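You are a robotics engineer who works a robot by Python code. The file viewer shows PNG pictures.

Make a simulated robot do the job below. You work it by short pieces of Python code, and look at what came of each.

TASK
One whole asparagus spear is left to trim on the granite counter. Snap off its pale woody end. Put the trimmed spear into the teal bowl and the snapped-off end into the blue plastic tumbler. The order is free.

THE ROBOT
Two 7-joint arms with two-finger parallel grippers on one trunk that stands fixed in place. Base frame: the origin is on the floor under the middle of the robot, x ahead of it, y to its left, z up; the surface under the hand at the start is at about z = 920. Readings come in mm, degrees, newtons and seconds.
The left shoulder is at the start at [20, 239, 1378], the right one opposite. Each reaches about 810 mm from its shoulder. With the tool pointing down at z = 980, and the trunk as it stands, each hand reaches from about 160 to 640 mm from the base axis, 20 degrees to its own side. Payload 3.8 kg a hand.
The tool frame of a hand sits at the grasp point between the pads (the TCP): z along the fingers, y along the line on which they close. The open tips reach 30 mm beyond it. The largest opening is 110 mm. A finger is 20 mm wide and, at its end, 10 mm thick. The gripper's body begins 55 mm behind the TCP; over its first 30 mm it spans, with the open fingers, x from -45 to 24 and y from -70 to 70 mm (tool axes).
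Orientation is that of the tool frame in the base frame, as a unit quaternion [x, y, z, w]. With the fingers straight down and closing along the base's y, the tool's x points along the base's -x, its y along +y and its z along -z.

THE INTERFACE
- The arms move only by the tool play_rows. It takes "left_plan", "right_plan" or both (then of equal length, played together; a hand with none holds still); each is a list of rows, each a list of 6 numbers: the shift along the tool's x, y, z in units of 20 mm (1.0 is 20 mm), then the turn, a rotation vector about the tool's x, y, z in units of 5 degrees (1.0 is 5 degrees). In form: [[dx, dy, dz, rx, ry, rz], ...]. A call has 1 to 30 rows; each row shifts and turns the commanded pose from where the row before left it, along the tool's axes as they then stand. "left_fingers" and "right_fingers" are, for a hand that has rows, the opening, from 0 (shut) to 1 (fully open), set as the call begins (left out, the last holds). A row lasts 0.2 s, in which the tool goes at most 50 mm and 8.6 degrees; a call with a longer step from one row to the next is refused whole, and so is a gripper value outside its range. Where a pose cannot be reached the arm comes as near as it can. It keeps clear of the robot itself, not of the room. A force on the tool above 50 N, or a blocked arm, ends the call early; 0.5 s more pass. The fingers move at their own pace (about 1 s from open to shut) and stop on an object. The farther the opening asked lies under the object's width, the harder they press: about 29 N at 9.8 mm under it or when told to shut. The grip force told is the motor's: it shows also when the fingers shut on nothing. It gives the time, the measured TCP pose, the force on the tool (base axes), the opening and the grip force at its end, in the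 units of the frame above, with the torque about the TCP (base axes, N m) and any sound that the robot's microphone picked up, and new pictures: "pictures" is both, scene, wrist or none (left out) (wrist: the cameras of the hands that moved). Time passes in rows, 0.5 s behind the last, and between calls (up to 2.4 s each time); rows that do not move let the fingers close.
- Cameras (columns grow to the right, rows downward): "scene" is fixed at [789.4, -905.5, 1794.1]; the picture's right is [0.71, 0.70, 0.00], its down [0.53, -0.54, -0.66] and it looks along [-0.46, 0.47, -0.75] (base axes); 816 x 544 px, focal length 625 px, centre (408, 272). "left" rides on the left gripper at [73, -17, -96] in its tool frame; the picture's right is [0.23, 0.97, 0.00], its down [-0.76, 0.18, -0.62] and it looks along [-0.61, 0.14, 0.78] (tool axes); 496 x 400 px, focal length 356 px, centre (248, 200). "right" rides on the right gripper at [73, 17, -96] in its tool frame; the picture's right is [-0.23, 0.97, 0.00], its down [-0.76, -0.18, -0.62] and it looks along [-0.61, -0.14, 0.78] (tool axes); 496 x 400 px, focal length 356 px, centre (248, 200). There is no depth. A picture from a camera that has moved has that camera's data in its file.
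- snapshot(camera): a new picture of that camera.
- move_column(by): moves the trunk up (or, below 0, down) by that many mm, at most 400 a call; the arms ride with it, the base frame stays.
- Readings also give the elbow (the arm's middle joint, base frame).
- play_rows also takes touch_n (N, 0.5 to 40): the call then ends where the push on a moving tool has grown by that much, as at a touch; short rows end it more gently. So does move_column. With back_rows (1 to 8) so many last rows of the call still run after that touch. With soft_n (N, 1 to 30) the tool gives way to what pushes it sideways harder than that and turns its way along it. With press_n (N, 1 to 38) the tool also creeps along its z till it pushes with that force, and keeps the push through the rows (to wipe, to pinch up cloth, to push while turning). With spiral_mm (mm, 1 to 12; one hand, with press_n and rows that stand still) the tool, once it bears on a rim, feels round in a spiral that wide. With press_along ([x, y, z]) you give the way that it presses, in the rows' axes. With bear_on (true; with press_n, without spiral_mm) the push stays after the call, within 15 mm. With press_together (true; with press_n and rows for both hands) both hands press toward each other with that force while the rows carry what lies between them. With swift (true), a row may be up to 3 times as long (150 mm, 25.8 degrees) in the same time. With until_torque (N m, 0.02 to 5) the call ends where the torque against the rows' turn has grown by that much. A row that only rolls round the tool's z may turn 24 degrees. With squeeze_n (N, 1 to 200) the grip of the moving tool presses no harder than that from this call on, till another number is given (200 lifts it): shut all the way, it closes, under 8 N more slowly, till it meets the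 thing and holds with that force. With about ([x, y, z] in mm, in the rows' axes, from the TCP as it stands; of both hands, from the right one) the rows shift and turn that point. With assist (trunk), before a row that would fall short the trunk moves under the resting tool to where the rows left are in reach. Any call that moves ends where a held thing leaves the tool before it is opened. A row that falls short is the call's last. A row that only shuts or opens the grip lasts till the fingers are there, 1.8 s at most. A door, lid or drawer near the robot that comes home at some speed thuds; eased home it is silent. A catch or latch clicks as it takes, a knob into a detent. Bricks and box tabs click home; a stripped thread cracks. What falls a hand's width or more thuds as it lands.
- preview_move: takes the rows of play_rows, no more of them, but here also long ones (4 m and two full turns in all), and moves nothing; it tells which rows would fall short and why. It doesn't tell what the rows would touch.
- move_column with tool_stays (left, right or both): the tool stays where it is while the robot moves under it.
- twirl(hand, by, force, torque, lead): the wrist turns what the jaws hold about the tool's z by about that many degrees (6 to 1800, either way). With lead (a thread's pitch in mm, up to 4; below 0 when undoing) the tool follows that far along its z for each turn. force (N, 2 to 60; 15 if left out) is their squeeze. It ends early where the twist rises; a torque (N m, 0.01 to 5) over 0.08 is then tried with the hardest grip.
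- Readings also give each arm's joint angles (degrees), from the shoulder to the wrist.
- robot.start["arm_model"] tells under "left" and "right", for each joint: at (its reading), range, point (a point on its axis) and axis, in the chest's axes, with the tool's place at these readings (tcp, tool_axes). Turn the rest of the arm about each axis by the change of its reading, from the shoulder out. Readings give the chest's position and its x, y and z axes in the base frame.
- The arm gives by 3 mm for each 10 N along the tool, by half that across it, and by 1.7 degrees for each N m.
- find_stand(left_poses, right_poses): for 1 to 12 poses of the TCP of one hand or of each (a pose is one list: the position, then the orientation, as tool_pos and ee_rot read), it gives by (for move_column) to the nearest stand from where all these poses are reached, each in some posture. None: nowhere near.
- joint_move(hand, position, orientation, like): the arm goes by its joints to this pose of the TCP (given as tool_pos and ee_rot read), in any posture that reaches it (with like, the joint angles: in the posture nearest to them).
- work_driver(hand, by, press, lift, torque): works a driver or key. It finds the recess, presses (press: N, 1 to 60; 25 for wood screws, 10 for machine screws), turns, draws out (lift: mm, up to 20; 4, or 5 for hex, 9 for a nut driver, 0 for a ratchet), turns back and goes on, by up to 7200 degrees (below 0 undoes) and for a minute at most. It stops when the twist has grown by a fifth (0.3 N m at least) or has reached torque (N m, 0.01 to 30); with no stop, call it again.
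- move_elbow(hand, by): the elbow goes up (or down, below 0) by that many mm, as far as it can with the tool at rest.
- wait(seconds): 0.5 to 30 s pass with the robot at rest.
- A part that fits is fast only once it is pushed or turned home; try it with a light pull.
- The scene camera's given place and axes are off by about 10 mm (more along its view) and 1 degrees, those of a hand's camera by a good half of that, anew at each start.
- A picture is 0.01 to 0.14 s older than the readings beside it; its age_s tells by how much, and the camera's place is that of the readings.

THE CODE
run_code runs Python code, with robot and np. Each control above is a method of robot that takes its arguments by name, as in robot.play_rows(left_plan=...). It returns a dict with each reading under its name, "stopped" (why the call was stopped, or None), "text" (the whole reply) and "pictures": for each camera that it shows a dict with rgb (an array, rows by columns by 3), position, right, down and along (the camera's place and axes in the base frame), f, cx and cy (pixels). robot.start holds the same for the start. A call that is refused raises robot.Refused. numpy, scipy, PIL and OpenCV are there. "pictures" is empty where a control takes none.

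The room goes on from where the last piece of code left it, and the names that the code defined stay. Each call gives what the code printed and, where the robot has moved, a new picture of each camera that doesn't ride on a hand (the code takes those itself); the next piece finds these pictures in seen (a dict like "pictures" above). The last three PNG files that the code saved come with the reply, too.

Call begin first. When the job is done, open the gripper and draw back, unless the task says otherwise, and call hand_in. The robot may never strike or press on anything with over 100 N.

Request:
begin()

```text
The code runs in /workdir/runs/start0.
t: 0.0
left_tool_pos: [416.6, -63.6, 1296.5]
left_ee_rot: [0.0, 1.0, 0.0, 0.0]
left_force: [-0.4, -1.2, -0.1]
left_wrist_torque: [0.0, -0.03, -0.03]
left_opening: 109.9
left_gripper_force: 0.0
left_joint angles: [94.8, 0.8, -76.3, 80.6, 92.6, -104.4, 80.7]
left_elbow: [340.2, 215.3, 1411.9]
right_tool_pos: [301.5, -352.0, 1379.7]
right_ee_rot: [0.002, 1.0, 0.001, 0.0]
right_force: [1.1, 0.7, 0.8]
right_wrist_torque: [-0.01, 0.01, -0.01]
right_opening: 109.9
right_gripper_force: 0.0
right_joint angles: [-6.4, 114.8, 30.8, 120.7, -56.7, 95.8, -139.2]
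right_elbow: [60.1, -524.2, 1522.8]
trunk travel left (down, up): [-475.0, 95.0]
chest position: [0.4, -0.9, 1378.0]
chest axes: [[1.0, 0.0, 0.0], [0.0, 1.0, 0.0], [0.0, 0.0, 1.0]]
at 0 s; pictures: scene
```

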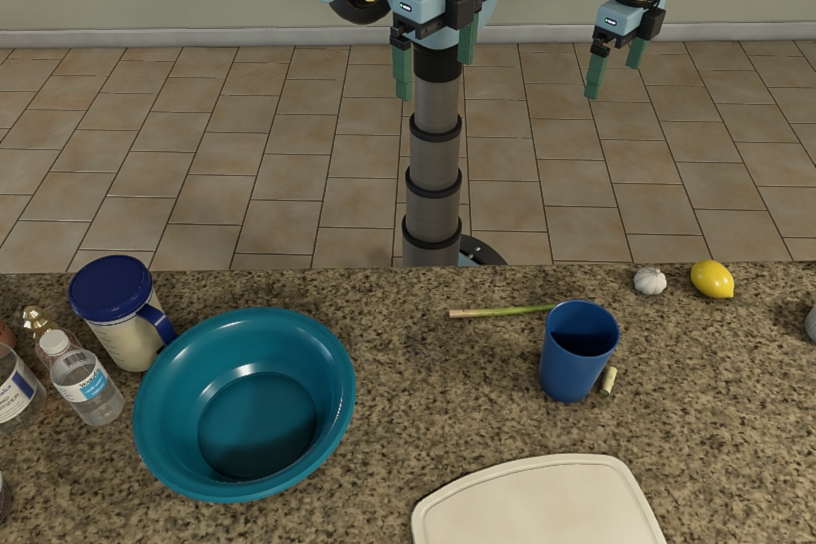

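```python
import numpy as np, cv2
from PIL import Image
from scipy.spatial.transform import Rotation as R
print(robot.start.keys())
print(robot.start['arm_model'])
pics={}
for c in ['scene','left','right']:
    r=robot.snapshot(camera=c)
    p=r['pictures'][c]; pics[c]=p
    print(c,{k:v for k,v in p.items() if k!='rgb'})
Image.fromarray(pics['left']['rgb']).resize((992,800),Image.LANCZOS).save('l.png')
Image.fromarray(pics['right']['rgb']).resize((992,800),Image.LANCZOS).save('r.png')
Image.fromarray(pics['scene']['rgb'][240:440,410:710]).resize((1200,800),Image.LANCZOS).save('s.png')
def ray(p,u,v):
    d=np.array(p['along'])+np.array(p['right'])*(u-p['cx'])/p['f']+np.array(p['down'])*(v-p['cy'])/p['f']
    return np.array(p['position'],float),d/np.linalg.norm(d)
def onz(p,u,v,z):
    o,d=ray(p,u,v); return o+d*(z-o[2])/d[2]
def proj(p,X):
    d=np.array(X,float)-np.array(p['position'])
    zc=d@np.array(p['along'])
    return np.array([p['cx']+p['f']*(d@np.array(p['right']))/zc,p['cy']+p['f']*(d@np.array(p['down']))/zc])
s=pics['scene']
for n,(u,v,z) in dict(butt=(449,314,925),sp=(555,307,925),tumb=(565,385,920),bowl=(257,425,925),edge1=(400,267,920),edge2=(700,262,920),edge0=(50,273,920)).items(): print(n,onz(s,u,v,z))
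```

```text
dict_keys(['stopped', 'text', 't', 'left_tool_pos', 'left_ee_rot', 'left_force', 'left_wrist_torque', 'left_opening', 'left_gripper_force', 'left_joint angles', 'left_elbow', 'right_tool_pos', 'right_ee_rot', 'right_force', 'right_wrist_torque', 'right_opening', 'right_gripper_force', 'right_joint angles', 'right_elbow', 'trunk travel left (down, up)', 'chest position', 'chest axes', 'pictures', 'arm_model'])
{'left': {'at': [94.77, 0.84, -76.26, 80.63, 92.57, -104.37, 80.72], 'range': [[-66.0, 170.0], [-23.0, 147.0], [-147.0, 147.0], [2.0, 144.0], [-164.0, 164.0], [-115.0, 115.0], [-172.0, 172.0]], 'point': [[20.0, 169.8, 0.0], [20.0, 238.8, 0.0], [116.4, 240.2, 8.0], [341.1, 214.8, 33.9], [385.1, 128.9, 58.8], [416.8, -64.6, 109.0], [416.8, -64.6, 54.0]], 'axis': [[0.0, -1.0, 0.0], [-0.0832, 0.0, 0.9965], [-0.9964, -0.0147, -0.0832], [0.0843, -0.2374, -0.9677], [-0.1567, 0.956, -0.2482], [-0.9868, -0.1617, 0.0001], [0.0001, 0.0, 1.0]], 'slides': [False, False, False, False, False, False, False], 'tcp': [416.8, -64.6, -81.0], 'tool_axes': [[-1.0, -0.0006, 0.0001], [-0.0006, 1.0, 0.0], [-0.0001, 0.0, -1.0]]}, 'right': {'at': [-6.37, 114.83, 30.77, 120.73, -56.74, 95.81, -139.24], 'range': [[-66.0, 170.0], [-23.0, 147.0], [-147.0, 147.0], [2.0, 144.0], [-164.0, 164.0], [-115.0, 115.0], [-172.0, 172.0]], 'point': [[20.0, -169.8, 0.0], [20.0, -238.8, 0.0], [24.5, -326.6, 40.4], [61.8, -525.1, 145.4], [148.5, -483.1, 171.2], [301.2, -351.9, 191.7], [301.2, -351.9, 136.7]], 'axis': [[0.0, -1.0, 0.0], [-0.9938, 0.0, 0.1109], [0.0466, -0.9076, 0.4173], [-0.422, 0.3607, 0.8317], [0.7544, 0.6485, 0.1016], [-0.6518, 0.7584, -0.0002], [0.0004, 0.0, -1.0]], 'slides': [False, False, False, False, False, False, False], 'tcp': [301.3, -351.9, 1.7], 'tool_axes': [[-1.0, 0.0013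, -0.0004], [0.0013, 1.0, 0.0], [0.0004, 0.0, -1.0]]}}
scene {'position': array([ 789.4, -905.5, 1794.1]), 'right': array([0.7129, 0.7013, 0.    ]), 'down': array([ 0.5281, -0.5368, -0.658 ]), 'along': array([-0.4614,  0.4691, -0.753 ]), 'f': 625.3, 'cx': 408.0, 'cy': 272.0, 'age_s': 0.079}
left {'position': array([ 345.3,  -82.9, 1392.2]), 'right': array([-2.278e-01,  9.737e-01,  5.000e-04]), 'down': array([0.7609, 0.1777, 0.624 ]), 'along': array([ 0.6075,  0.1425, -0.7815]), 'f': 356.0, 'cx': 248.0, 'cy': 200.0, 'age_s': 0.038}
right {'position': array([ 229.2, -334.2, 1476. ]), 'right': array([0.2289, 0.9734, 0.    ]), 'down': array([ 0.7611, -0.179 ,  0.6235]), 'along': array([ 0.6069, -0.1428, -0.7818]), 'f': 356.0, 'cx': 248.0, 'cy': 200.0, 'age_s': 0.038}
butt [ 376.01428312 -383.26626274  925.        ]
sp [ 498.63245029 -240.96855344  925.        ]
tumb [ 601.959469   -355.94754328  920.        ]
bowl [ 309.83886175 -745.37126419  925.        ]
edge1 [ 234.4288538  -362.59694801  920.        ]
edge2 [628.18571187  42.41257217 920.        ]
edge0 [-217.61004124 -828.14679877  920.        ]
at 1 s; pictures: l.png, r.png, s.png
```

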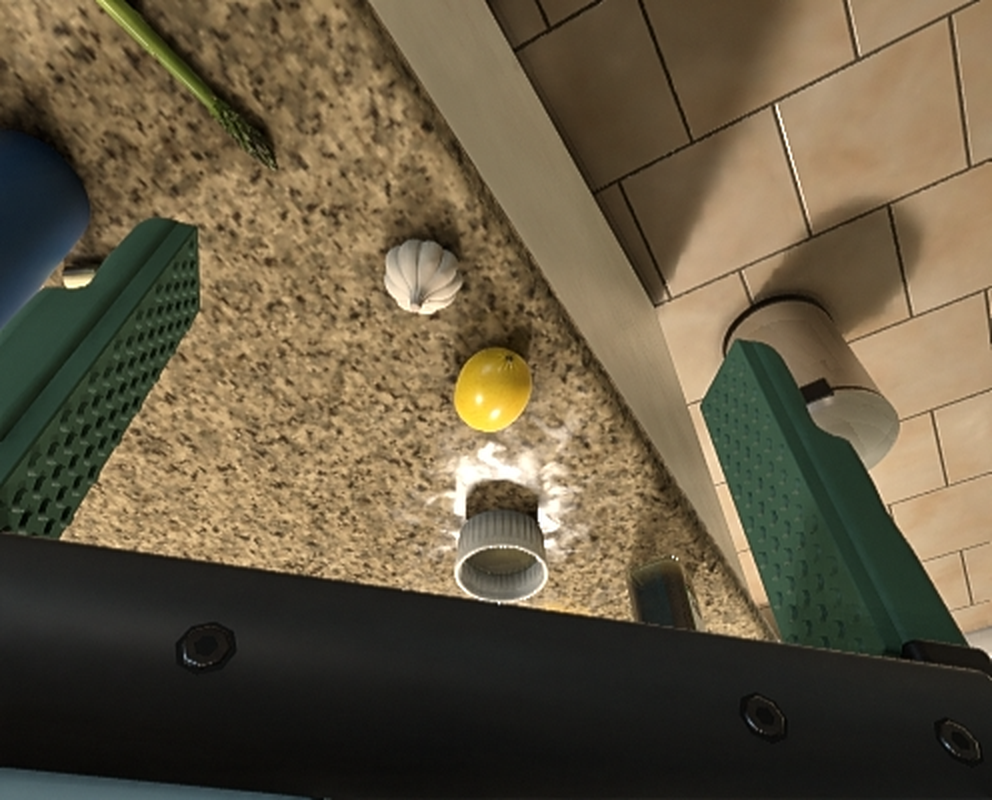

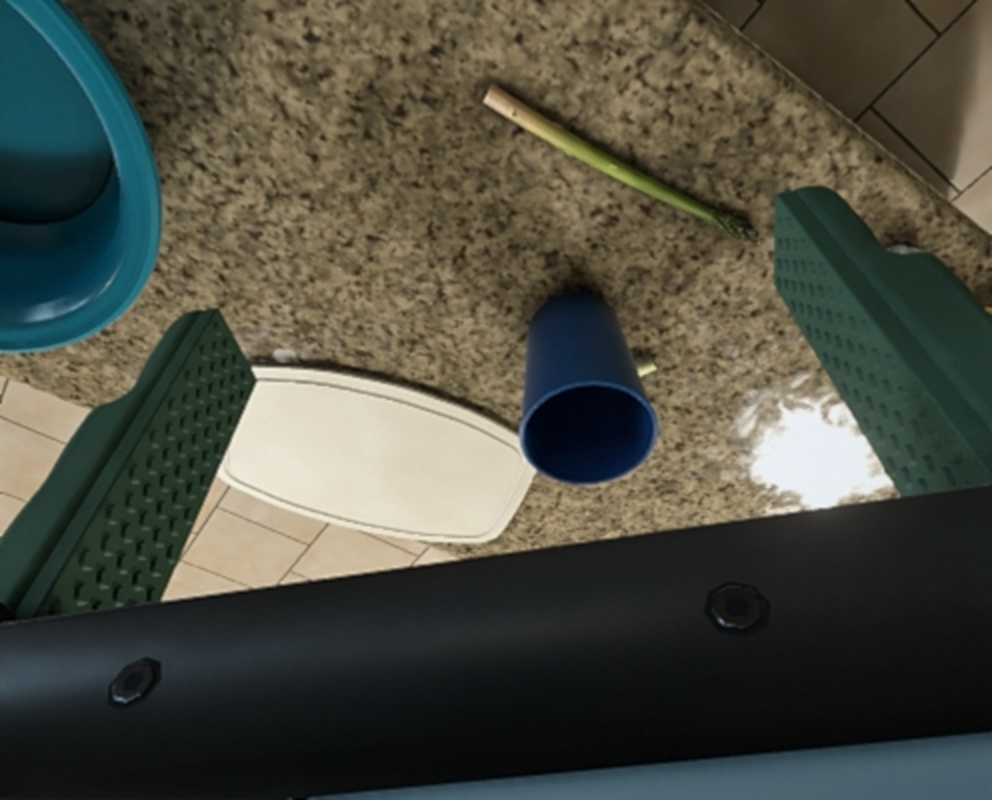

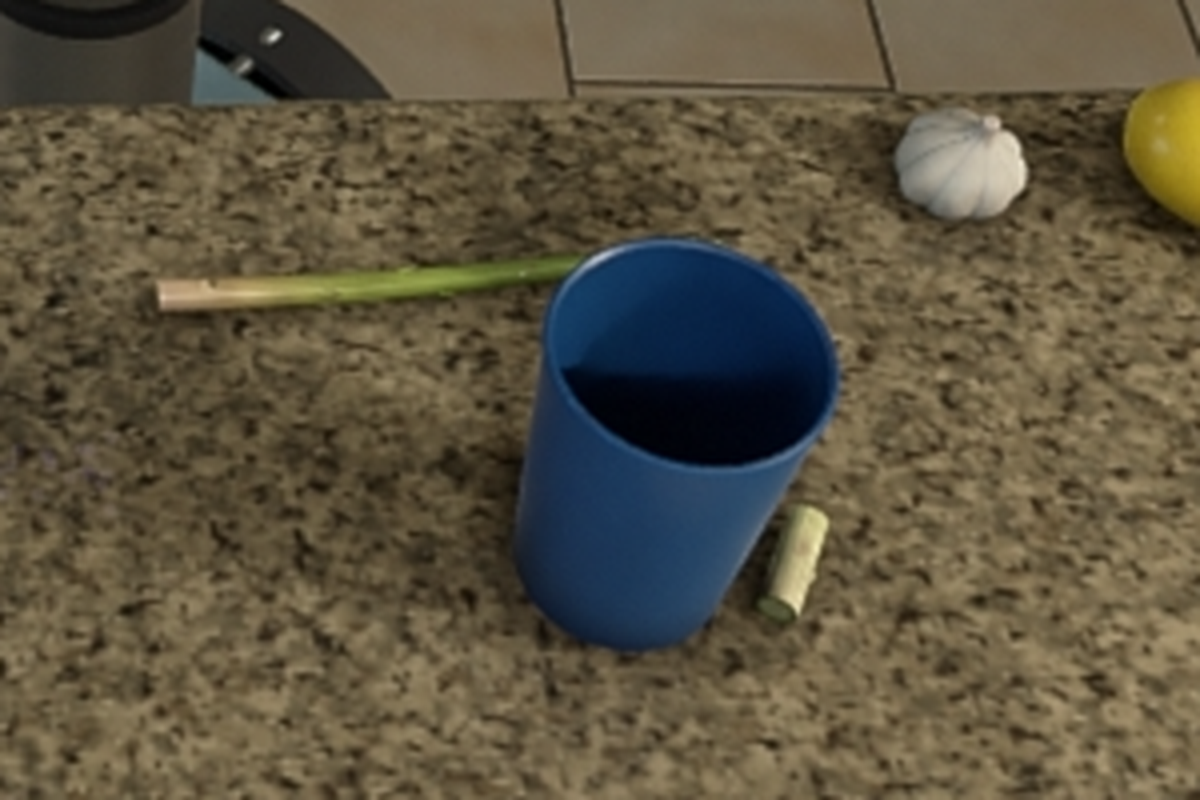

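```python
def tri(obs):
    A=np.zeros((3,3));b=np.zeros(3)
    for p,u,v in obs:
        o,d=ray(p,u,v);M=np.eye(3)-np.outer(d,d);A+=M;b+=M@o
    X=np.linalg.solve(A,b)
    return X,[np.round(proj(p,X)-[u,v],1) for p,u,v in obs]
l=pics['left'];r_=pics['right']
print('butt',onz(r_,244,47,926),tri([(r_,244,47),(s,449,314)]))
print('tip',onz(r_,379,119.5,925),onz(l,137.5,83.5,925),tri([(r_,379,119.5),(l,137.5,83.5)]))
print('mid',onz(r_,300,80,925))
print('tumb top',tri([(r_,294,216),(s,583,328)]))
print('tumb base',onz(r_,286,163,920))
print('stub',onz(s,609,381,926))
print('garlic',tri([(l,211,138),(s,650,281)]))
print('lemon',tri([(l,246,195),(s,712,279)]))
for z in (1000,1020,1040):
  print(z,[np.round(onz(s,u,v,z)) for u,v in [(356,385),(134,420),(260,307),(230,502)]], [np.round(onz(r_,u,v,z)) for u,v in [(80,110),(50,160),(5,176),(50,30)]])
Image.fromarray(pics['right']['rgb'][20:140,220:400]).resize((1260,840),Image.BICUBIC).save('r.png')
```

```text
butt [ 374.44620682 -374.44140772  926.        ] (array([ 374.52974084, -377.01328115,  918.32121668]), [array([-1.6, -1. ]), array([ 1.6, -0.2])])
tip [ 539.11308019 -181.42183947  925.        ] [ 548.70128192 -186.15463413  925.        ] (array([ 541.29268274, -183.43694331,  930.49912116]), [array([-0.3,  2.9]), array([ 1.3, -3.4])])
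mid [ 442.37725734 -301.02835855  925.        ]
tumb top (array([ 596.36619111, -348.50954202, 1062.5723213 ]), [array([-0.5, -0.3]), array([ 0.5, -0.2])])
tumb base [ 591.87327913 -347.52782641  920.        ]
stub [ 649.15049634 -304.26619663  926.        ]
garlic (array([593.41089322, -80.63551421, 940.92064942]), [array([-1.5, -3.3]), array([ 3. , -0.6])])
lemon (array([671.66322962, -11.78531229, 954.42465252]), [array([-1.4, -2.9]), array([ 2.9, -1. ])])
1000 [array([ 402., -620., 1000.]), array([ 222., -875., 1000.]), array([ 186., -631., 1000.]), array([ 414., -848., 1000.])] [array([ 384., -616., 1000.]), array([ 449., -705., 1000.]), array([ 460., -794., 1000.]), array([ 280., -598., 1000.])]
1020 [array([ 412., -627., 1020.]), array([ 237., -876., 1020.]), array([ 201., -638., 1020.]), array([ 424., -849., 1020.])] [array([ 378., -605., 1020.]), array([ 440., -690., 1020.]), array([ 450., -774., 1020.]), array([ 278., -587., 1020.])]
1040 [array([ 422., -634., 1040.]), array([ 251., -877., 1040.]), array([ 216., -645., 1040.]), array([ 433., -851., 1040.])] [array([ 371., -593., 1040.]), array([ 431., -674., 1040.]), array([ 441., -755., 1040.]), array([ 276., -576., 1040.])]
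at 1 s; pictures: r.png
```

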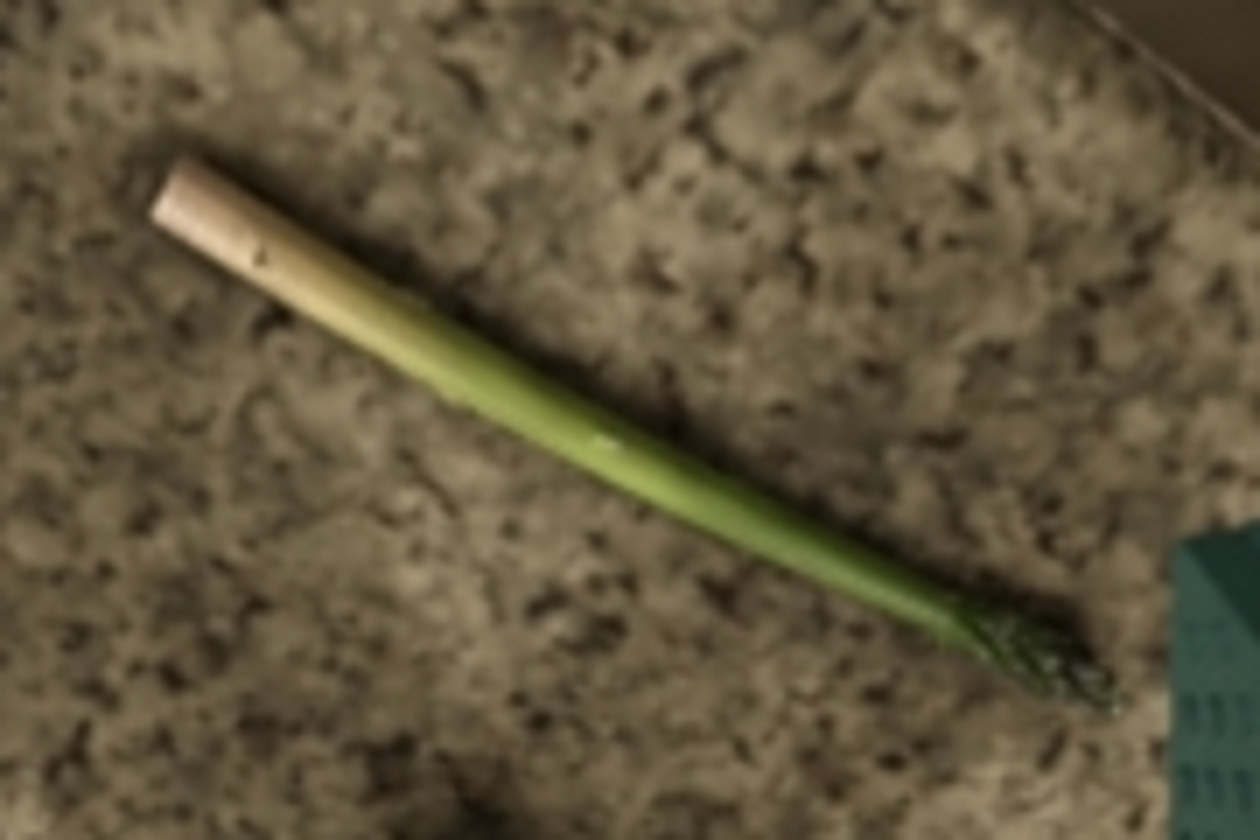

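```python
st=dict(robot.start)
def upd(r):
    for k,v in r.items():
        if k not in('pictures',): st[k]=v
    return r
def pose(h): return np.array(st[h+'_tool_pos'],float),R.from_quat(st[h+'_ee_rot'])
def unit(v): v=np.array(v,float); return v/np.linalg.norm(v)
def frame(x,z):
    z=unit(z);x=np.array(x,float);x=unit(x-z*(x@z));return R.from_matrix(np.column_stack([x,np.cross(z,x),z]))
def rows_from(p,q,way):
    rows=[]
    for p2,q2 in way:
        rows.append(list(q.inv().apply(p2-p)/20)+list(np.degrees((q.inv()*q2).as_rotvec())/5));p,q=p2,q2
    return [[float(x) for x in r] for r in rows]
def interp(p,q,p2,q2,mm=25,deg=6,n=None):
    p2=np.array(p2,float);rv=(q.inv()*q2).as_rotvec()
    if n is None:n=max(1,int(np.ceil(np.linalg.norm(p2-p)/mm)),int(np.ceil(np.degrees(np.linalg.norm(rv))/deg)))
    return [(p+(p2-p)*i/n,q*R.from_rotvec(rv*i/n)) for i in range(1,n+1)]
def show(h=None):
    for hh in ([h] if h else ['left','right']):
        print(hh,'pos',st[hh+'_tool_pos'],'F',st[hh+'_force'],'T',st[hh+'_wrist_torque'],'open',st[hh+'_opening'],'grip',st[hh+'_gripper_force'],'J',st[hh+'_joint angles'],'elb',st[hh+'_elbow'])
def go(h,p2,q2=None,mm=25,deg=6,fingers=None,prev=False,**kw):
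    p,q=pose(h)
    if q2 is None:q2=q
    rows=rows_from(p,q,interp(p,q,p2,q2,mm,deg))
    if prev:
        print(robot.preview_move(**{h+'_plan':rows[:30]})['text']);return
    for i in range(0,len(rows),30):
        a={h+'_plan':rows[i:i+30]}
        if fingers is not None:a[h+'_fingers']=fingers
        r=upd(robot.play_rows(**a,**kw))
        if r['stopped']: print('STOPPED',r['stopped']);break
    p,q=pose(h)
    print('err mm',np.round(p-p2,1),'deg',round(np.degrees((q.inv()*q2).magnitude()),2));show(h)
    return r
def snap(c,name=None,scale=2,crop=None):
    p=robot.snapshot(camera=c)['pictures'][c]
    im=p['rgb']
    if crop: im=im[crop[1]:crop[3],crop[0]:crop[2]]
    Image.fromarray(im).resize((int(im.shape[1]*scale),int(im.shape[0]*scale)),Image.BICUBIC).save((name or c)+'.png')
    return p
B=np.array([375,-376,927.]);T=np.array([542,-184,925.]);a=unit((T-B)*[1,1,0])
nrm=np.array([-a[1],a[0],0])
q_look=frame(nrm,[0,0,-1])
go('right',B+a*80+[0,0,120],q_look,prev=True)
```

```text
every row is in reach
at 1 s; pictures: scene
```

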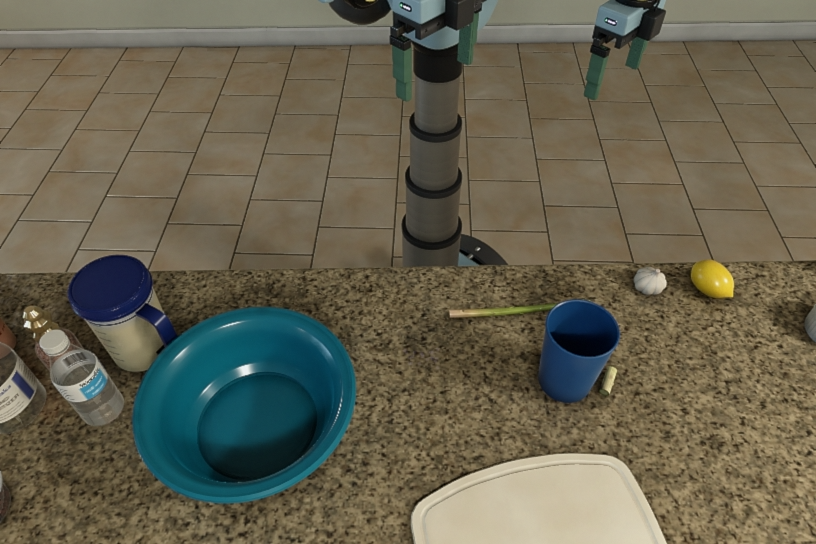

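```python
go('right',B+a*80+[0,0,120],q_look)
p1=snap('right','r',2.5)
print(st['chest position'])
```

```text
err mm [ 1.  -0.1  1.5] deg 0.17
right pos [428.5, -315.7, 1048.5] F [0.3, -0.1, -1.0] T [0.02, -0.01, 0.04] open 109.9 grip 0.1 J [-66.7, 139.2, 27.4, 101.3, -76.5, 42.1, -94.6] elb [261.8, -437.7, 1454.4]
[0.5, -0.8, 1378.0]
at 4 s; pictures: scene, r.png
```

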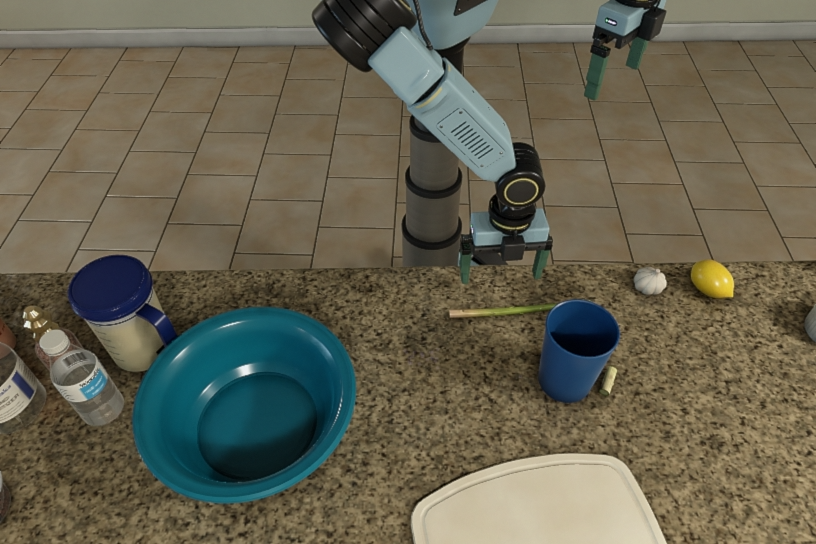

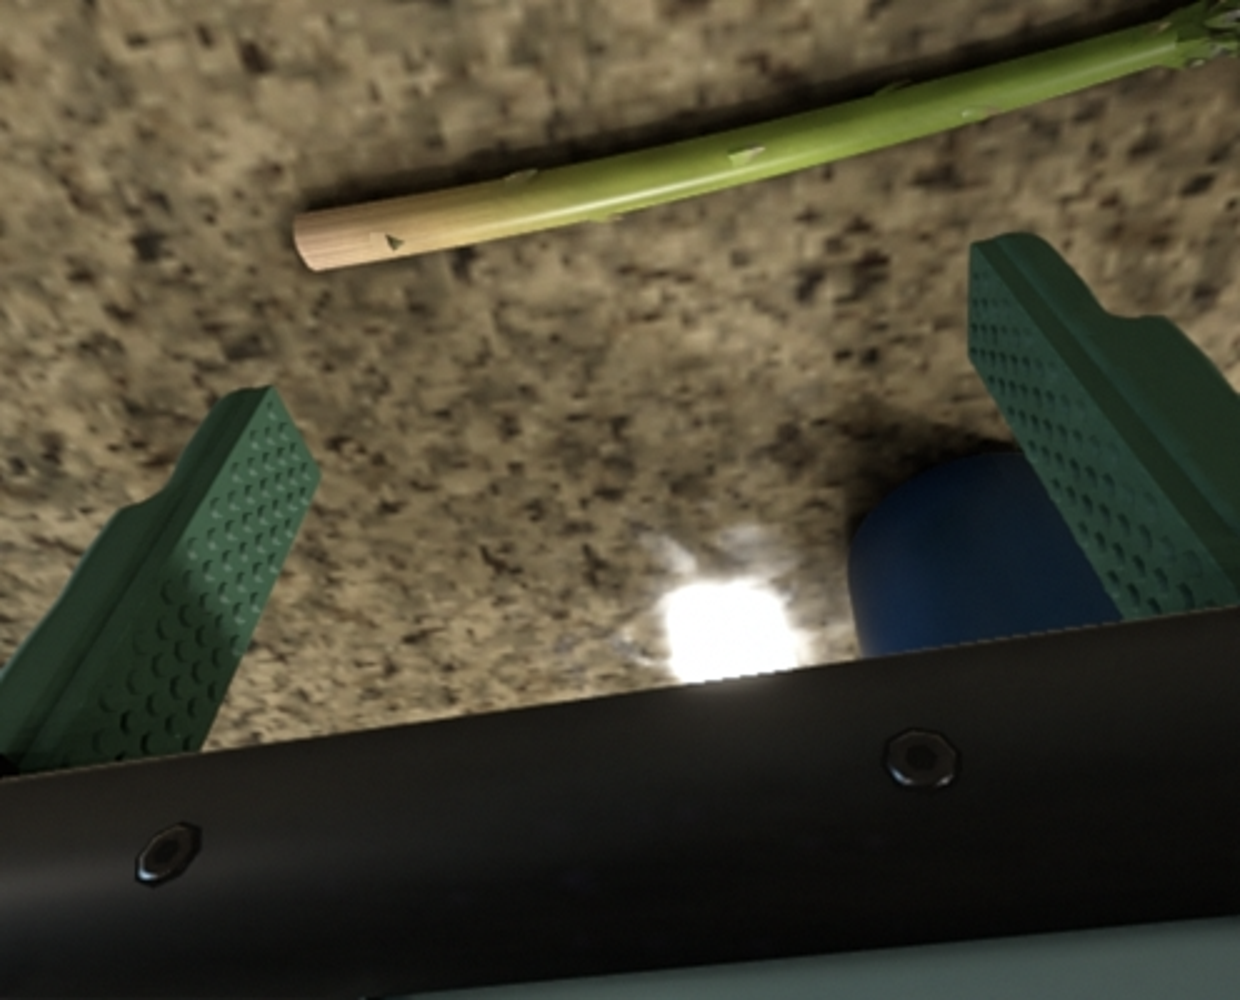

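```python
print(tri([(p1,303/2.5,242/2.5),(r_,244,47)]), tri([(p1,395/2.5,242/2.5),(r_,220+260/7-.5,20+257/7-.5)]), tri([(p1,748/2.5,153/2.5),(r_,220+606/7-.5,20+441/7-.5)]))
def rect(p,O,ax,ay,s0,s1,w,k=5):
    S,W=np.meshgrid(np.arange(s0,s1,1/k),np.arange(-w,w,1/k))
    X=O+S[...,None]*ax+W[...,None]*ay-np.array(p['position'])
    zc=X@p['along'];u=p['cx']+p['f']*(X@p['right'])/zc;v=p['cy']+p['f']*(X@p['down'])/zc
    im=cv2.remap(p['rgb'],(u-.5).astype('f4'),(v-.5).astype('f4'),cv2.INTER_CUBIC)
    for t in range(int(np.ceil(s0/10))*10,int(s1),10):
        x=int((t-s0)*k);cv2.line(im,(x,0),(x,12),(255,255,255),1);cv2.putText(im,str(t),(x-10,26),0,.4,(255,255,0),1)
    cv2.line(im,(0,w*k),(20,w*k),(255,0,0),1);cv2.line(im,(im.shape[1]-20,w*k),(im.shape[1],w*k),(255,0,0),1)
    return im
im=np.vstack([rect(p1,B,a,-nrm,-20,270,25),rect(r_,B,a,-nrm,-20,270,25)])
Image.fromarray(im).save('rect.png')
cl=[(303,242),(400,227),(500,210),(600,190),(700,166),(800,143),(900,117),(1000,87),(1100,60),(1170,44)]
P=np.array([onz(p1,u/2.5,v/2.5,927) for u,v in cl])
for X in P: print(np.round(X,1),round((X-P[0])@a,1),round((X-B)@nrm,1))
ss=(P-P[0])@a
for t in range(2,130,5):
    X=np.array([np.interp(t,ss,P[:,i]) for i in range(3)]);u,v=proj(p1,X)
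    c=p1['rgb'][int(v)-3:int(v)+2,int(u)-1:int(u)+2].reshape(-1,3).mean(0);print(t,c.round(),round(c[0]/c[1],2),round(c[2]/c[1],2))
```

```text
(array([ 373.03958027, -373.93996537,  930.17237341]), [array([0.3, 0.5]), array([ 0.1, -0.3])]) (array([ 390.64349476, -359.28082294,  931.25772304]), [array([-0.5, -1.2]), array([-0.2,  0.5])]) (array([ 448.57970352, -292.67785265,  926.5415867 ]), [array([-0.5, -1.1]), array([-0.1,  0.5])])
[ 372.6 -375.4  927. ] 0.0 2.2
[ 390.6 -357.6  927. ] 25.3 0.3
[ 408.6 -339.2  927. ] 51.0 -1.2
[ 425.7 -320.7  927. ] 76.2 -2.0
[ 441.8 -301.9  927. ] 100.9 -1.8
[ 457.5 -284.   927. ] 124.8 -1.9
[ 472.3 -266.1  927. ] 148.0 -1.3
[ 485.8 -248.2  927. ] 170.3 0.2
[ 499.4 -231.4  927. ] 191.9 1.0
[ 509.2 -220.4  927. ] 206.6 0.9
2 [170. 141. 109.] 1.21 0.77
7 [173. 143. 110.] 1.2 0.77
12 [166. 138. 101.] 1.2 0.73
17 [157. 131.  92.] 1.2 0.71
22 [151. 126.  86.] 1.2 0.68
27 [159. 133.  88.] 1.19 0.66
32 [166. 141.  91.] 1.18 0.65
37 [157. 135.  83.] 1.16 0.61
42 [156. 137.  82.] 1.14 0.6
47 [153. 137.  79.] 1.12 0.57
52 [142. 129.  71.] 1.11 0.55
57 [143. 135.  72.] 1.06 0.53
62 [138. 132.  69.] 1.04 0.52
67 [130. 128.  63.] 1.01 0.49
72 [127. 129.  62.] 0.99 0.48
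77 [128. 131.  61.] 0.98 0.46
82 [129. 134.  60.] 0.96 0.45
87 [127. 132.  58.] 0.96 0.44
92 [119. 125.  54.] 0.95 0.43
97 [113. 121.  50.] 0.94 0.41
102 [112. 120.  49.] 0.93 0.41
107 [124. 135.  58.] 0.92 0.43
112 [154. 160.  96.] 0.96 0.6
117 [122. 129.  62.] 0.94 0.48
122 [120. 132.  55.] 0.91 0.42
127 [115. 127.  53.] 0.91 0.42
at 4 s; pictures: rect.png
```

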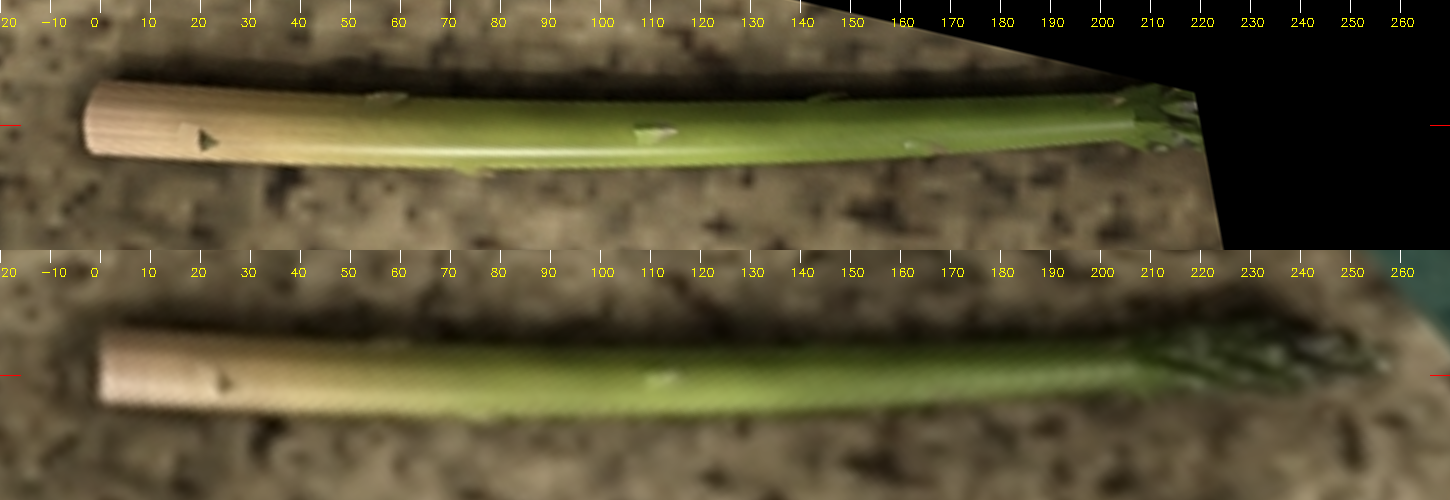

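```python
B=np.array([373,-375,927.])
a0=unit([408.6-372.6,-339.2+375.4,0])
q_pick=frame(-a0,[0,0,-1])
G=B+a0*22
upd(robot.move_elbow(hand='right',by=-80));show('right')
go('right',G+[0,0,75],q_pick,prev=True)
go('right',G+[0,0,75],q_pick,fingers=0.42)
p2=snap('right','r',2)
print(st['chest position'])
```

```text
right pos [428.0, -315.8, 1048.3] F [-0.6, 0.5, 0.4] T [-0.02, -0.03, -0.02] open 109.9 grip 0.1 J [-66.7, 139.1, 27.3, 101.5, -76.6, 41.9, -94.6] elb [262.7, -439.5, 1453.8]
right hand would fall short: row 15 (row 15: joint 1, 7 at its end (1 is at the shoulder); short by 6.0 mm and 6.0 degrees; another posture of the arm reaches the last pose; with assist the robot looks for a place from which the rows are in reach)
err mm [0.5 3.6 1.2] deg 5.8
right pos [389.0, -355.8, 1003.2] F [0.9, 0.3, 0.1] T [-0.02, -0.01, -0.06] open 46.0 grip 0.0 J [-66.1, 141.0, 13.3, 104.6, -79.9, 28.0, -172.8] elb [264.3, -436.1, 1452.2]
[0.4, 0.2, 1377.3]
at 8 s; pictures: scene, r.png
```

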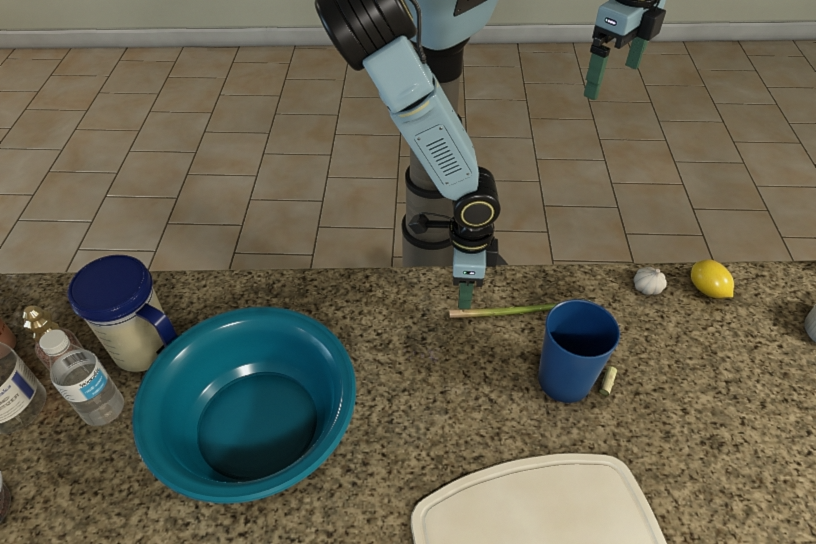

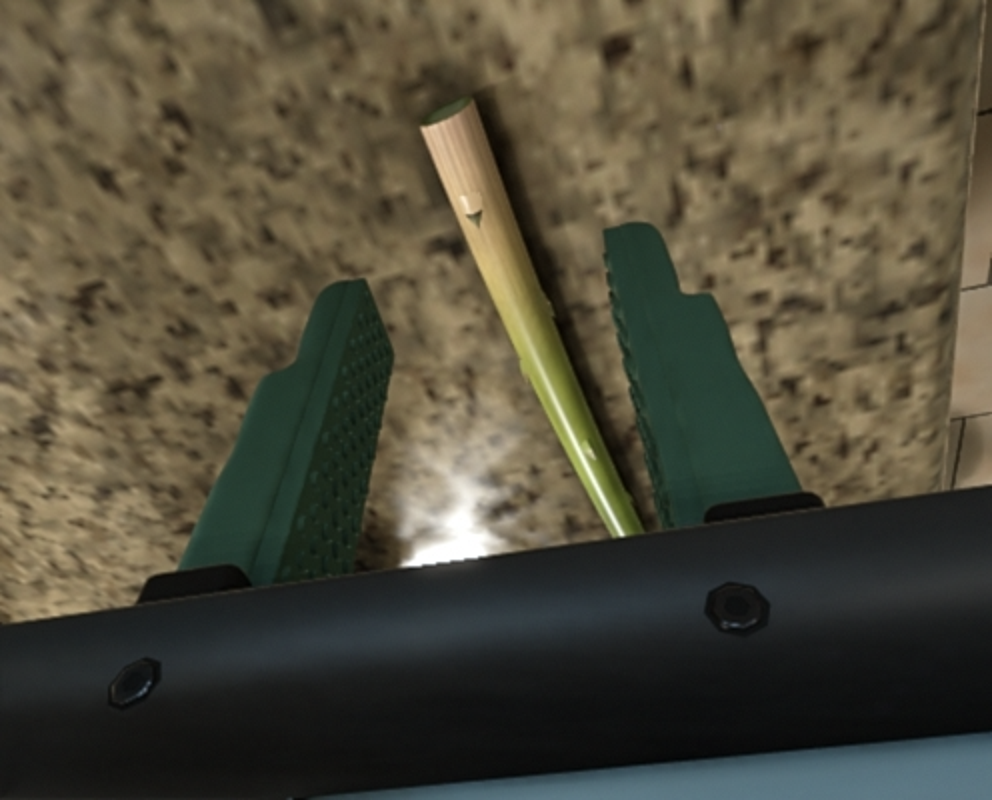

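```python
from scipy.optimize import least_squares
AM=robot.start['arm_model']
def fk(h,J,cz=None):
    m=AM[h];Rm=np.eye(3);t=np.zeros(3);pts=[]
    for i in range(7):
        ax=unit(m['axis'][i]);pt=np.array(m['point'][i]);pts.append(Rm@pt+t)
        Ri=R.from_rotvec(ax*np.radians(J[i]-m['at'][i])).as_matrix()
        t=Rm@(pt-Ri@pt)+t;Rm=Rm@Ri
    c=np.array([0,0,cz if cz is not None else st['chest position'][2]])
    return Rm@np.array(m['tcp'])+t+c,R.from_matrix(Rm@np.array(m['tool_axes']).T),np.array(pts)+c
print(fk('right',st['right_joint angles'])[0],pose('right')[0],np.degrees((fk('right',st['right_joint angles'])[1].inv()*pose('right')[1]).magnitude()))
def ik(h,p,q,J0,cz=None,w=0.02):
    rg=np.array(AM[h]['range']);mid=rg.mean(1);half=(rg[:,1]-rg[:,0])/2
    def f(J):
        pp,qq,_=fk(h,J,cz)
        return np.r_[pp-p,np.degrees((qq.inv()*q).as_rotvec())*3,w*50*((J-mid)/half)**3]
    o=least_squares(f,np.clip(J0,rg[:,0]+1,rg[:,1]-1),bounds=(rg[:,0],rg[:,1]),max_nfev=60)
    return o.x,np.linalg.norm(o.fun[:6]),np.min(np.minimum(o.x-rg[:,0],rg[:,1]-o.x))
def allik(h,p,q,cz=None,n=14):
    rg=np.array(AM[h]['range']);out=[];rs=np.random.RandomState(0)
    for i in range(n):
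        J,e,mg=ik(h,p,q,rs.uniform(rg[:,0],rg[:,1]),cz)
        if e<2 and all(np.abs(J-o).max()>30 for o in out):
            out.append(J);print('  ',J.round(),'margin',round(mg),'elbow',fk(h,J,cz)[2][3].round())
    return out
for cz in (1378,1280):
    print(cz,'pick cam out');allik('right',G+[0,0,24],q_pick,cz)
    print(cz,'pick cam in');allik('right',G+[0,0,24],frame(a0,[0,0,-1]),cz)
```

```text
[ 388.96179929 -356.33135275 1004.10051815] [ 389.  -355.8 1003.2] 0.08734740916904386
1378 pick cam out
   [  30.   57.  -52.   97. -121.   78.  168.] margin 4 elbow [ 134. -496. 1218.]
   [ 26. -20.  47.  97. 147. 101.  87.] margin 3 elbow [ 176. -151. 1108.]
   [   9.   19.    3.   97.   20. -107.  -45.] margin 8 elbow [  95. -348. 1083.]
   [ 46.  61. -75.  97.  66. -69.  -7.] margin 46 elbow [ 156. -507. 1258.]
   [  91.  -17.  137.   97.  -83.  -43. -128.] margin 6 elbow [ 335. -164. 1361.]
1378 pick cam in
   [  44.   61.  -72.   97. -115.   71.   -8.] margin 44 elbow [ 153. -506. 1252.]
   [ 25. -19.  45.  97. 149. 102. -91.] margin 4 elbow [ 173. -156. 1105.]
   [  17.   -8.   30.   97.  -16. -108.  103.] margin 7 elbow [ 137. -210. 1078.]
   [  68.   61. -105.   97. -107.   58.   -3.] margin 42 elbow [ 186. -507. 1304.]
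1280 pick cam out
   [  37.   63.  -50.  108. -113.   88.  172.] margin 0 elbow [ 135. -517. 1161.]
   [ 36. -23.  48. 108. 135. 113.  78.] margin 0 elbow [ 217. -133. 1046.]
   [  34.  -21.   45.  108.  -42. -115.  -99.] margin 0 elbow [ 210. -144. 1035.]
   [ 58.  68. -76. 108.  74. -79.  -5.] margin 36 elbow [ 150. -527. 1207.]
   [ 110.  -15.  142.  108.  -98.  -41. -125.] margin 5 elbow [ 325. -170. 1364.]
1280 pick cam in
   [-61. 131.  21. 108. -82.  41.  -1.] margin 5 elbow [ 225. -476. 1363.]
   [  91.   66. -117.  108.  -98.   65.   -2.] margin 30 elbow [ 174. -524. 1269.]
   [-57. 144.   7. 108. 113. -27. 172.] margin 0 elbow [ 255. -427. 1400.]
   [  36.  -23.   48.  108.  135.  113. -102.] margin 0 elbow [ 217. -133. 1046.]
   [  34.  -21.   45.  108.  -42. -115.   81.] margin 0 elbow [ 210. -144. 1035.]
   [  63.   68.  -82.  108. -105.   77.   -4.] margin 36 elbow [ 153. -527. 1216.]
at 8 s; pictures: none, as the robot has not moved
```

```python
up=np.array([0,0,1.])
def qL(d,t=30): t=np.radians(t);return frame(d*np.cos(t)-up*np.sin(t),-up*np.cos(t)-d*np.sin(t))
def qR(d,t): t=np.radians(t);return frame(-d*np.cos(t)-up*np.sin(t),-up*np.cos(t)+d*np.sin(t))
JR0=np.array([46,61,-75,97,66,-69,-7.])
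def chk(n,h,p,q,J,cz):
    J,e,m=ik(h,p,q,J,cz);print(n,J.round(),'err',round(e,1),'margin',round(m),'elb',fk(h,J,cz)[2][3].round());return J
for cz in (1378,1300):
  for ang in (90,75):
    print('---',cz,ang)
    d=np.array([np.cos(np.radians(ang)),np.sin(np.radians(ang)),0]);C=np.array([440,-240,1060.])
    J=chk('hand','right',C-38*d+24*up,qR(d,0),JR0,cz)
    J=chk('t35','right',C-50*d,qR(d,35),J,cz)
    J=chk('t70','right',C-50*d,qR(d,70),J,cz)
    for b in (-30,-60,30):
        Rb=R.from_rotvec(up*np.radians(b));chk('bend%d'%b,'right',C+Rb.apply(-50*d),Rb*qR(d,70),J,cz)
    JL=chk('L','left',C+40*d,qL(d),np.array(st['left_joint angles'])-[0,0,0,0,0,0,80],cz)
    for b in (25,-25):
        Rb=R.from_rotvec(up*np.radians(b));chk('Lbend%d'%b,'left',C+Rb.apply(40*d),Rb*qL(d),JL,cz)
    chk('tumb','right',np.array([594,-348,1030.]),frame([-1,0,0],[0,0,-1]),JR0,cz)
    chk('bowl','right',np.array([310,-740,980.]),frame([-1,0,0],[0,0,-1]),JR0,cz)
```

```text
--- 1378 90
hand [ 77.  54. -91. 103.  80. -80. -40.] err 0.0 margin 35 elb [ 228. -482. 1329.]
t35 [ 45.  59. -57.  91. 102. -70. -72.] err 0.0 margin 45 elb [ 163. -504. 1259.]
t70 [ 25.  44. -23.  70. 119. -86. -95.] err 0.0 margin 29 elb [ 145. -456. 1173.]
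bend-30 [ -5.  42.   0. 100. 106. -57. -73.] err 0.0 margin 44 elb [  27. -453. 1135.]
bend-60 [-13.  63. -25. 121. -13. -11.  62.] err 0.0 margin 23 elb [  12. -521. 1219.]
bend30 [  65.   26.  -94.   15.  149. -115. -132.] err 0.9 margin 0 elb [ 295. -351. 1249.]
L [ 66.  -8. -83.  61.  76. -59. -25.] err 0.0 margin 15 elb [ 308.  162. 1253.]
Lbend25 [ 64.  -7. -86.  74.  54. -61.  17.] err 0.0 margin 16 elb [ 305.  171. 1240.]
Lbend-25 [ 69. -22. -80.  29.  94. -70. -71.] err 0.0 margin 1 elb [ 292.   93. 1280.]
tumb [ 71.  28. -77.  38.  77. -79.   9.] err 0.0 margin 36 elb [ 303. -367. 1285.]
bowl [ 36.  65. -42.  29.  83. -71. -44.] err 0.0 margin 27 elb [ 128. -523. 1268.]
--- 1378 75
hand [ 77.  55. -91. 105.  79. -80. -24.] err 0.0 margin 35 elb [ 223. -486. 1329.]
t35 [ 37.  65. -52. 101.  96. -60. -54.] err 0.0 margin 43 elb [ 132. -520. 1262.]
t70 [  8.  45. -10.  86. 115. -71. -84.] err 0.0 margin 44 elb [  83. -462. 1152.]
bend-30 [-14.  30.   9. 112.  86. -50. -58.] err 0.0 margin 32 elb [ -20. -406. 1104.]
bend-60 [-20.  43. -14. 128.  -8. -29.  43.] err 0.0 margin 16 elb [ -37. -453. 1142.]
bend30 [  44.   41.  -46.   51.  125.  -99. -108.] err 0.0 margin 16 elb [ 213. -436. 1208.]
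L [ 68. -14. -82.  46.  88. -64. -51.] err 0.0 margin 9 elb [ 304.  133. 1265.]
Lbend25 [ 65.  -7. -84.  68.  67. -58.  -7.] err 0.0 margin 16 elb [ 308.  171. 1246.]
Lbend-25 [ 73. -23. -90.  25. 107. -70. -87.] err 21.3 margin 0 elb [ 292.   86. 1293.]
tumb [ 71.  28. -77.  38.  77. -79.   9.] err 0.0 margin 36 elb [ 303. -367. 1285.]
bowl [ 36.  65. -42.  29.  83. -71. -44.] err 0.0 margin 27 elb [ 128. -523. 1268.]
--- 1300 90
hand [ 91.  55. -96. 106.  89. -85. -40.] err 0.0 margin 30 elb [ 228. -487. 1300.]
t35 [ 57.  64. -61.  96. 108. -74. -66.] err 0.0 margin 41 elb [ 165. -518. 1222.]
t70 [ 26.  50. -21.  81. 122. -86. -83.] err 0.0 margin 29 elb [ 141. -478. 1118.]
bend-30 [ -5.  50.   2. 110. 108. -54. -61.] err 0.0 margin 34 elb [  33. -488. 1094.]
bend-60 [-12.  75. -20. 132.  -6. -18.  67.] err 0.0 margin 12 elb [  28. -548. 1204.]
bend30 [  62.   39.  -65.   44.  134. -112. -110.] err 0.0 margin 3 elb [ 262. -422. 1188.]
L [ 76.  -7. -84.  68.  83. -63. -19.] err 0.0 margin 16 elb [ 328.  172. 1224.]
Lbend25 [ 76.  -6. -87.  80.  64. -64.  22.] err 0.0 margin 17 elb [ 328.  176. 1223.]
Lbend-25 [ 77. -17. -81.  42.  99. -73. -61.] err 0.0 margin 6 elb [ 314.  119. 1238.]
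tumb [ 80.  34. -86.  49.  85. -84.  15.] err 0.0 margin 31 elb [ 300. -394. 1255.]
bowl [ 31.  76. -36.  46.  84. -79. -35.] err 0.0 margin 36 elb [  89. -548. 1231.]
--- 1300 75
hand [ 91.  56. -96. 108.  89. -85. -23.] err 0.0 margin 30 elb [ 223. -491. 1300.]
t35 [ 47.  69. -53. 107. 100. -65. -47.] err 0.0 margin 37 elb [ 133. -531. 1220.]
t70 [ 10.  53.  -9.  96. 119. -69. -74.] err 0.0 margin 45 elb [  84. -492. 1109.]
bend-30 [-13.  37.  12. 122.  83. -52. -42.] err 0.0 margin 22 elb [  -8. -438. 1047.]
bend-60 [-16.  54. -13. 139.  -2. -41.  50.] err 0.0 margin 5 elb [  -5. -496. 1105.]
bend30 [ 46.  48. -44.  64. 130. -98. -96.] err 0.0 margin 17 elb [ 202. -464. 1155.]
L [ 76. -11. -82.  55.  93. -68. -44.] err 0.0 margin 12 elb [ 323.  148. 1230.]
Lbend25 [ 75.  -5. -85.  74.  75. -62.  -2.] err 0.0 margin 18 elb [ 329.  179. 1223.]
Lbend-25 [ 81. -23. -90.  27. 113. -77. -84.] err 12.6 margin 0 elb [ 302.   86. 1257.]
tumb [ 80.  34. -86.  49.  85. -84.  15.] err 0.0 margin 31 elb [ 300. -394. 1255.]
bowl [ 31.  76. -36.  46.  84. -79. -35.] err 0.0 margin 36 elb [  89. -548. 1231.]
at 8 s; pictures: none, as the robot has not moved
```

```python
Pm=np.array([380,-400,1170.])
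J=chk('mid','right',Pm,q_pick,JR0,1378)
go('right',Pm,frame([-1,-0.3,0],[0,0,-1]))
try:
    r=upd(robot.joint_move(hand='right',position=list(Pm),orientation=list(q_pick.as_quat()),like=[float(x) for x in J]));print(r['text'])
except robot.Refused as e: print(e)
```

```text
mid [ 83.  77. -85. 112.  88. -89. -10.] err 0.0 margin 26 elb [ 119. -547. 1368.]
err mm [-4.4 -0.6 -0.2] deg 0.23
right pos [375.6, -400.6, 1169.8] F [-0.3, -0.6, -0.7] T [-0.01, 0.02, -0.03] open 46.0 grip 0.1 J [-31.8, 126.1, 7.9, 113.1, -68.5, 53.7, -167.9] elb [146.2, -495.7, 1525.3]
t: 14.3
left_tool_pos: [416.8, -63.6, 1296.4]
left_ee_rot: [0.0, 1.0, 0.0, 0.0]
left_force: [-0.3, 0.3, 0.7]
left_wrist_torque: [0.0, -0.04, 0.02]
left_opening: 109.9
left_gripper_force: 0.0
left_joint angles: [94.2, 1.0, -76.6, 81.0, 92.2, -104.0, 80.8]
left_elbow: [340.8, 215.0, 1416.7]
right_tool_pos: [380.2, -400.2, 1170.2]
right_ee_rot: [-0.385, 0.923, 0.0, 0.002]
right_force: [-0.6, -0.1, -0.5]
right_wrist_torque: [-0.05, 0.06, 0.03]
right_opening: 46.0
right_gripper_force: 0.1
right_joint angles: [72.8, 77.0, -74.7, 112.5, 85.9, -89.9, -10.4]
right_elbow: [119.8, -546.8, 1359.7]
trunk travel left (down, up): [-475.0, 95.0]
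chest position: [0.4, 1.0, 1383.5]
chest axes: [[1.0, 0.0, -0.0002], [0.0, 1.0, 0.0], [0.0002, 0.0, 1.0]]
at 14 s; pictures: scene
```

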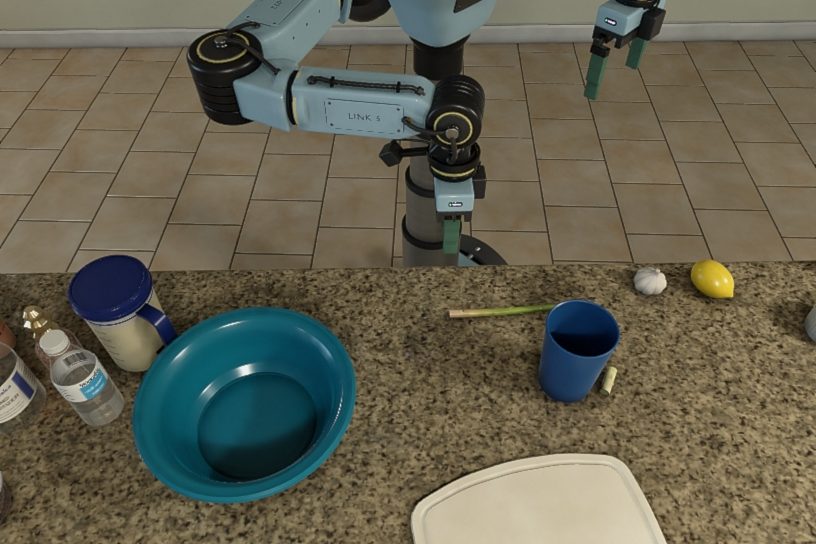

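```python
go('right',G+[0,0,50],q_pick,mm=20)
p3=snap('right','r',2)
im=rect(p3,B,a0,-np.cross(up,a0),-20,120,30,k=8);Image.fromarray(im).save('rect.png')
print(tri([(p1,395/2.5,242/2.5),(p2,474/2,217/2)]))
```

```text
err mm [-3.9 -0.4 -0.4] deg 0.29
right pos [384.6, -359.8, 976.6] F [0.5, -0.7, -0.7] T [0.0, 0.01, 0.0] open 46.0 grip 0.1 J [55.7, 63.4, -85.2, 100.5, 69.3, -68.1, -4.8] elb [160.1, -517.4, 1289.1]
(array([ 391.71143528, -360.06600925,  931.30271458]), [array([0.4, 0.8]), array([ 0.9, -0.6])])
at 17 s; pictures: scene, r.png, rect.png
```

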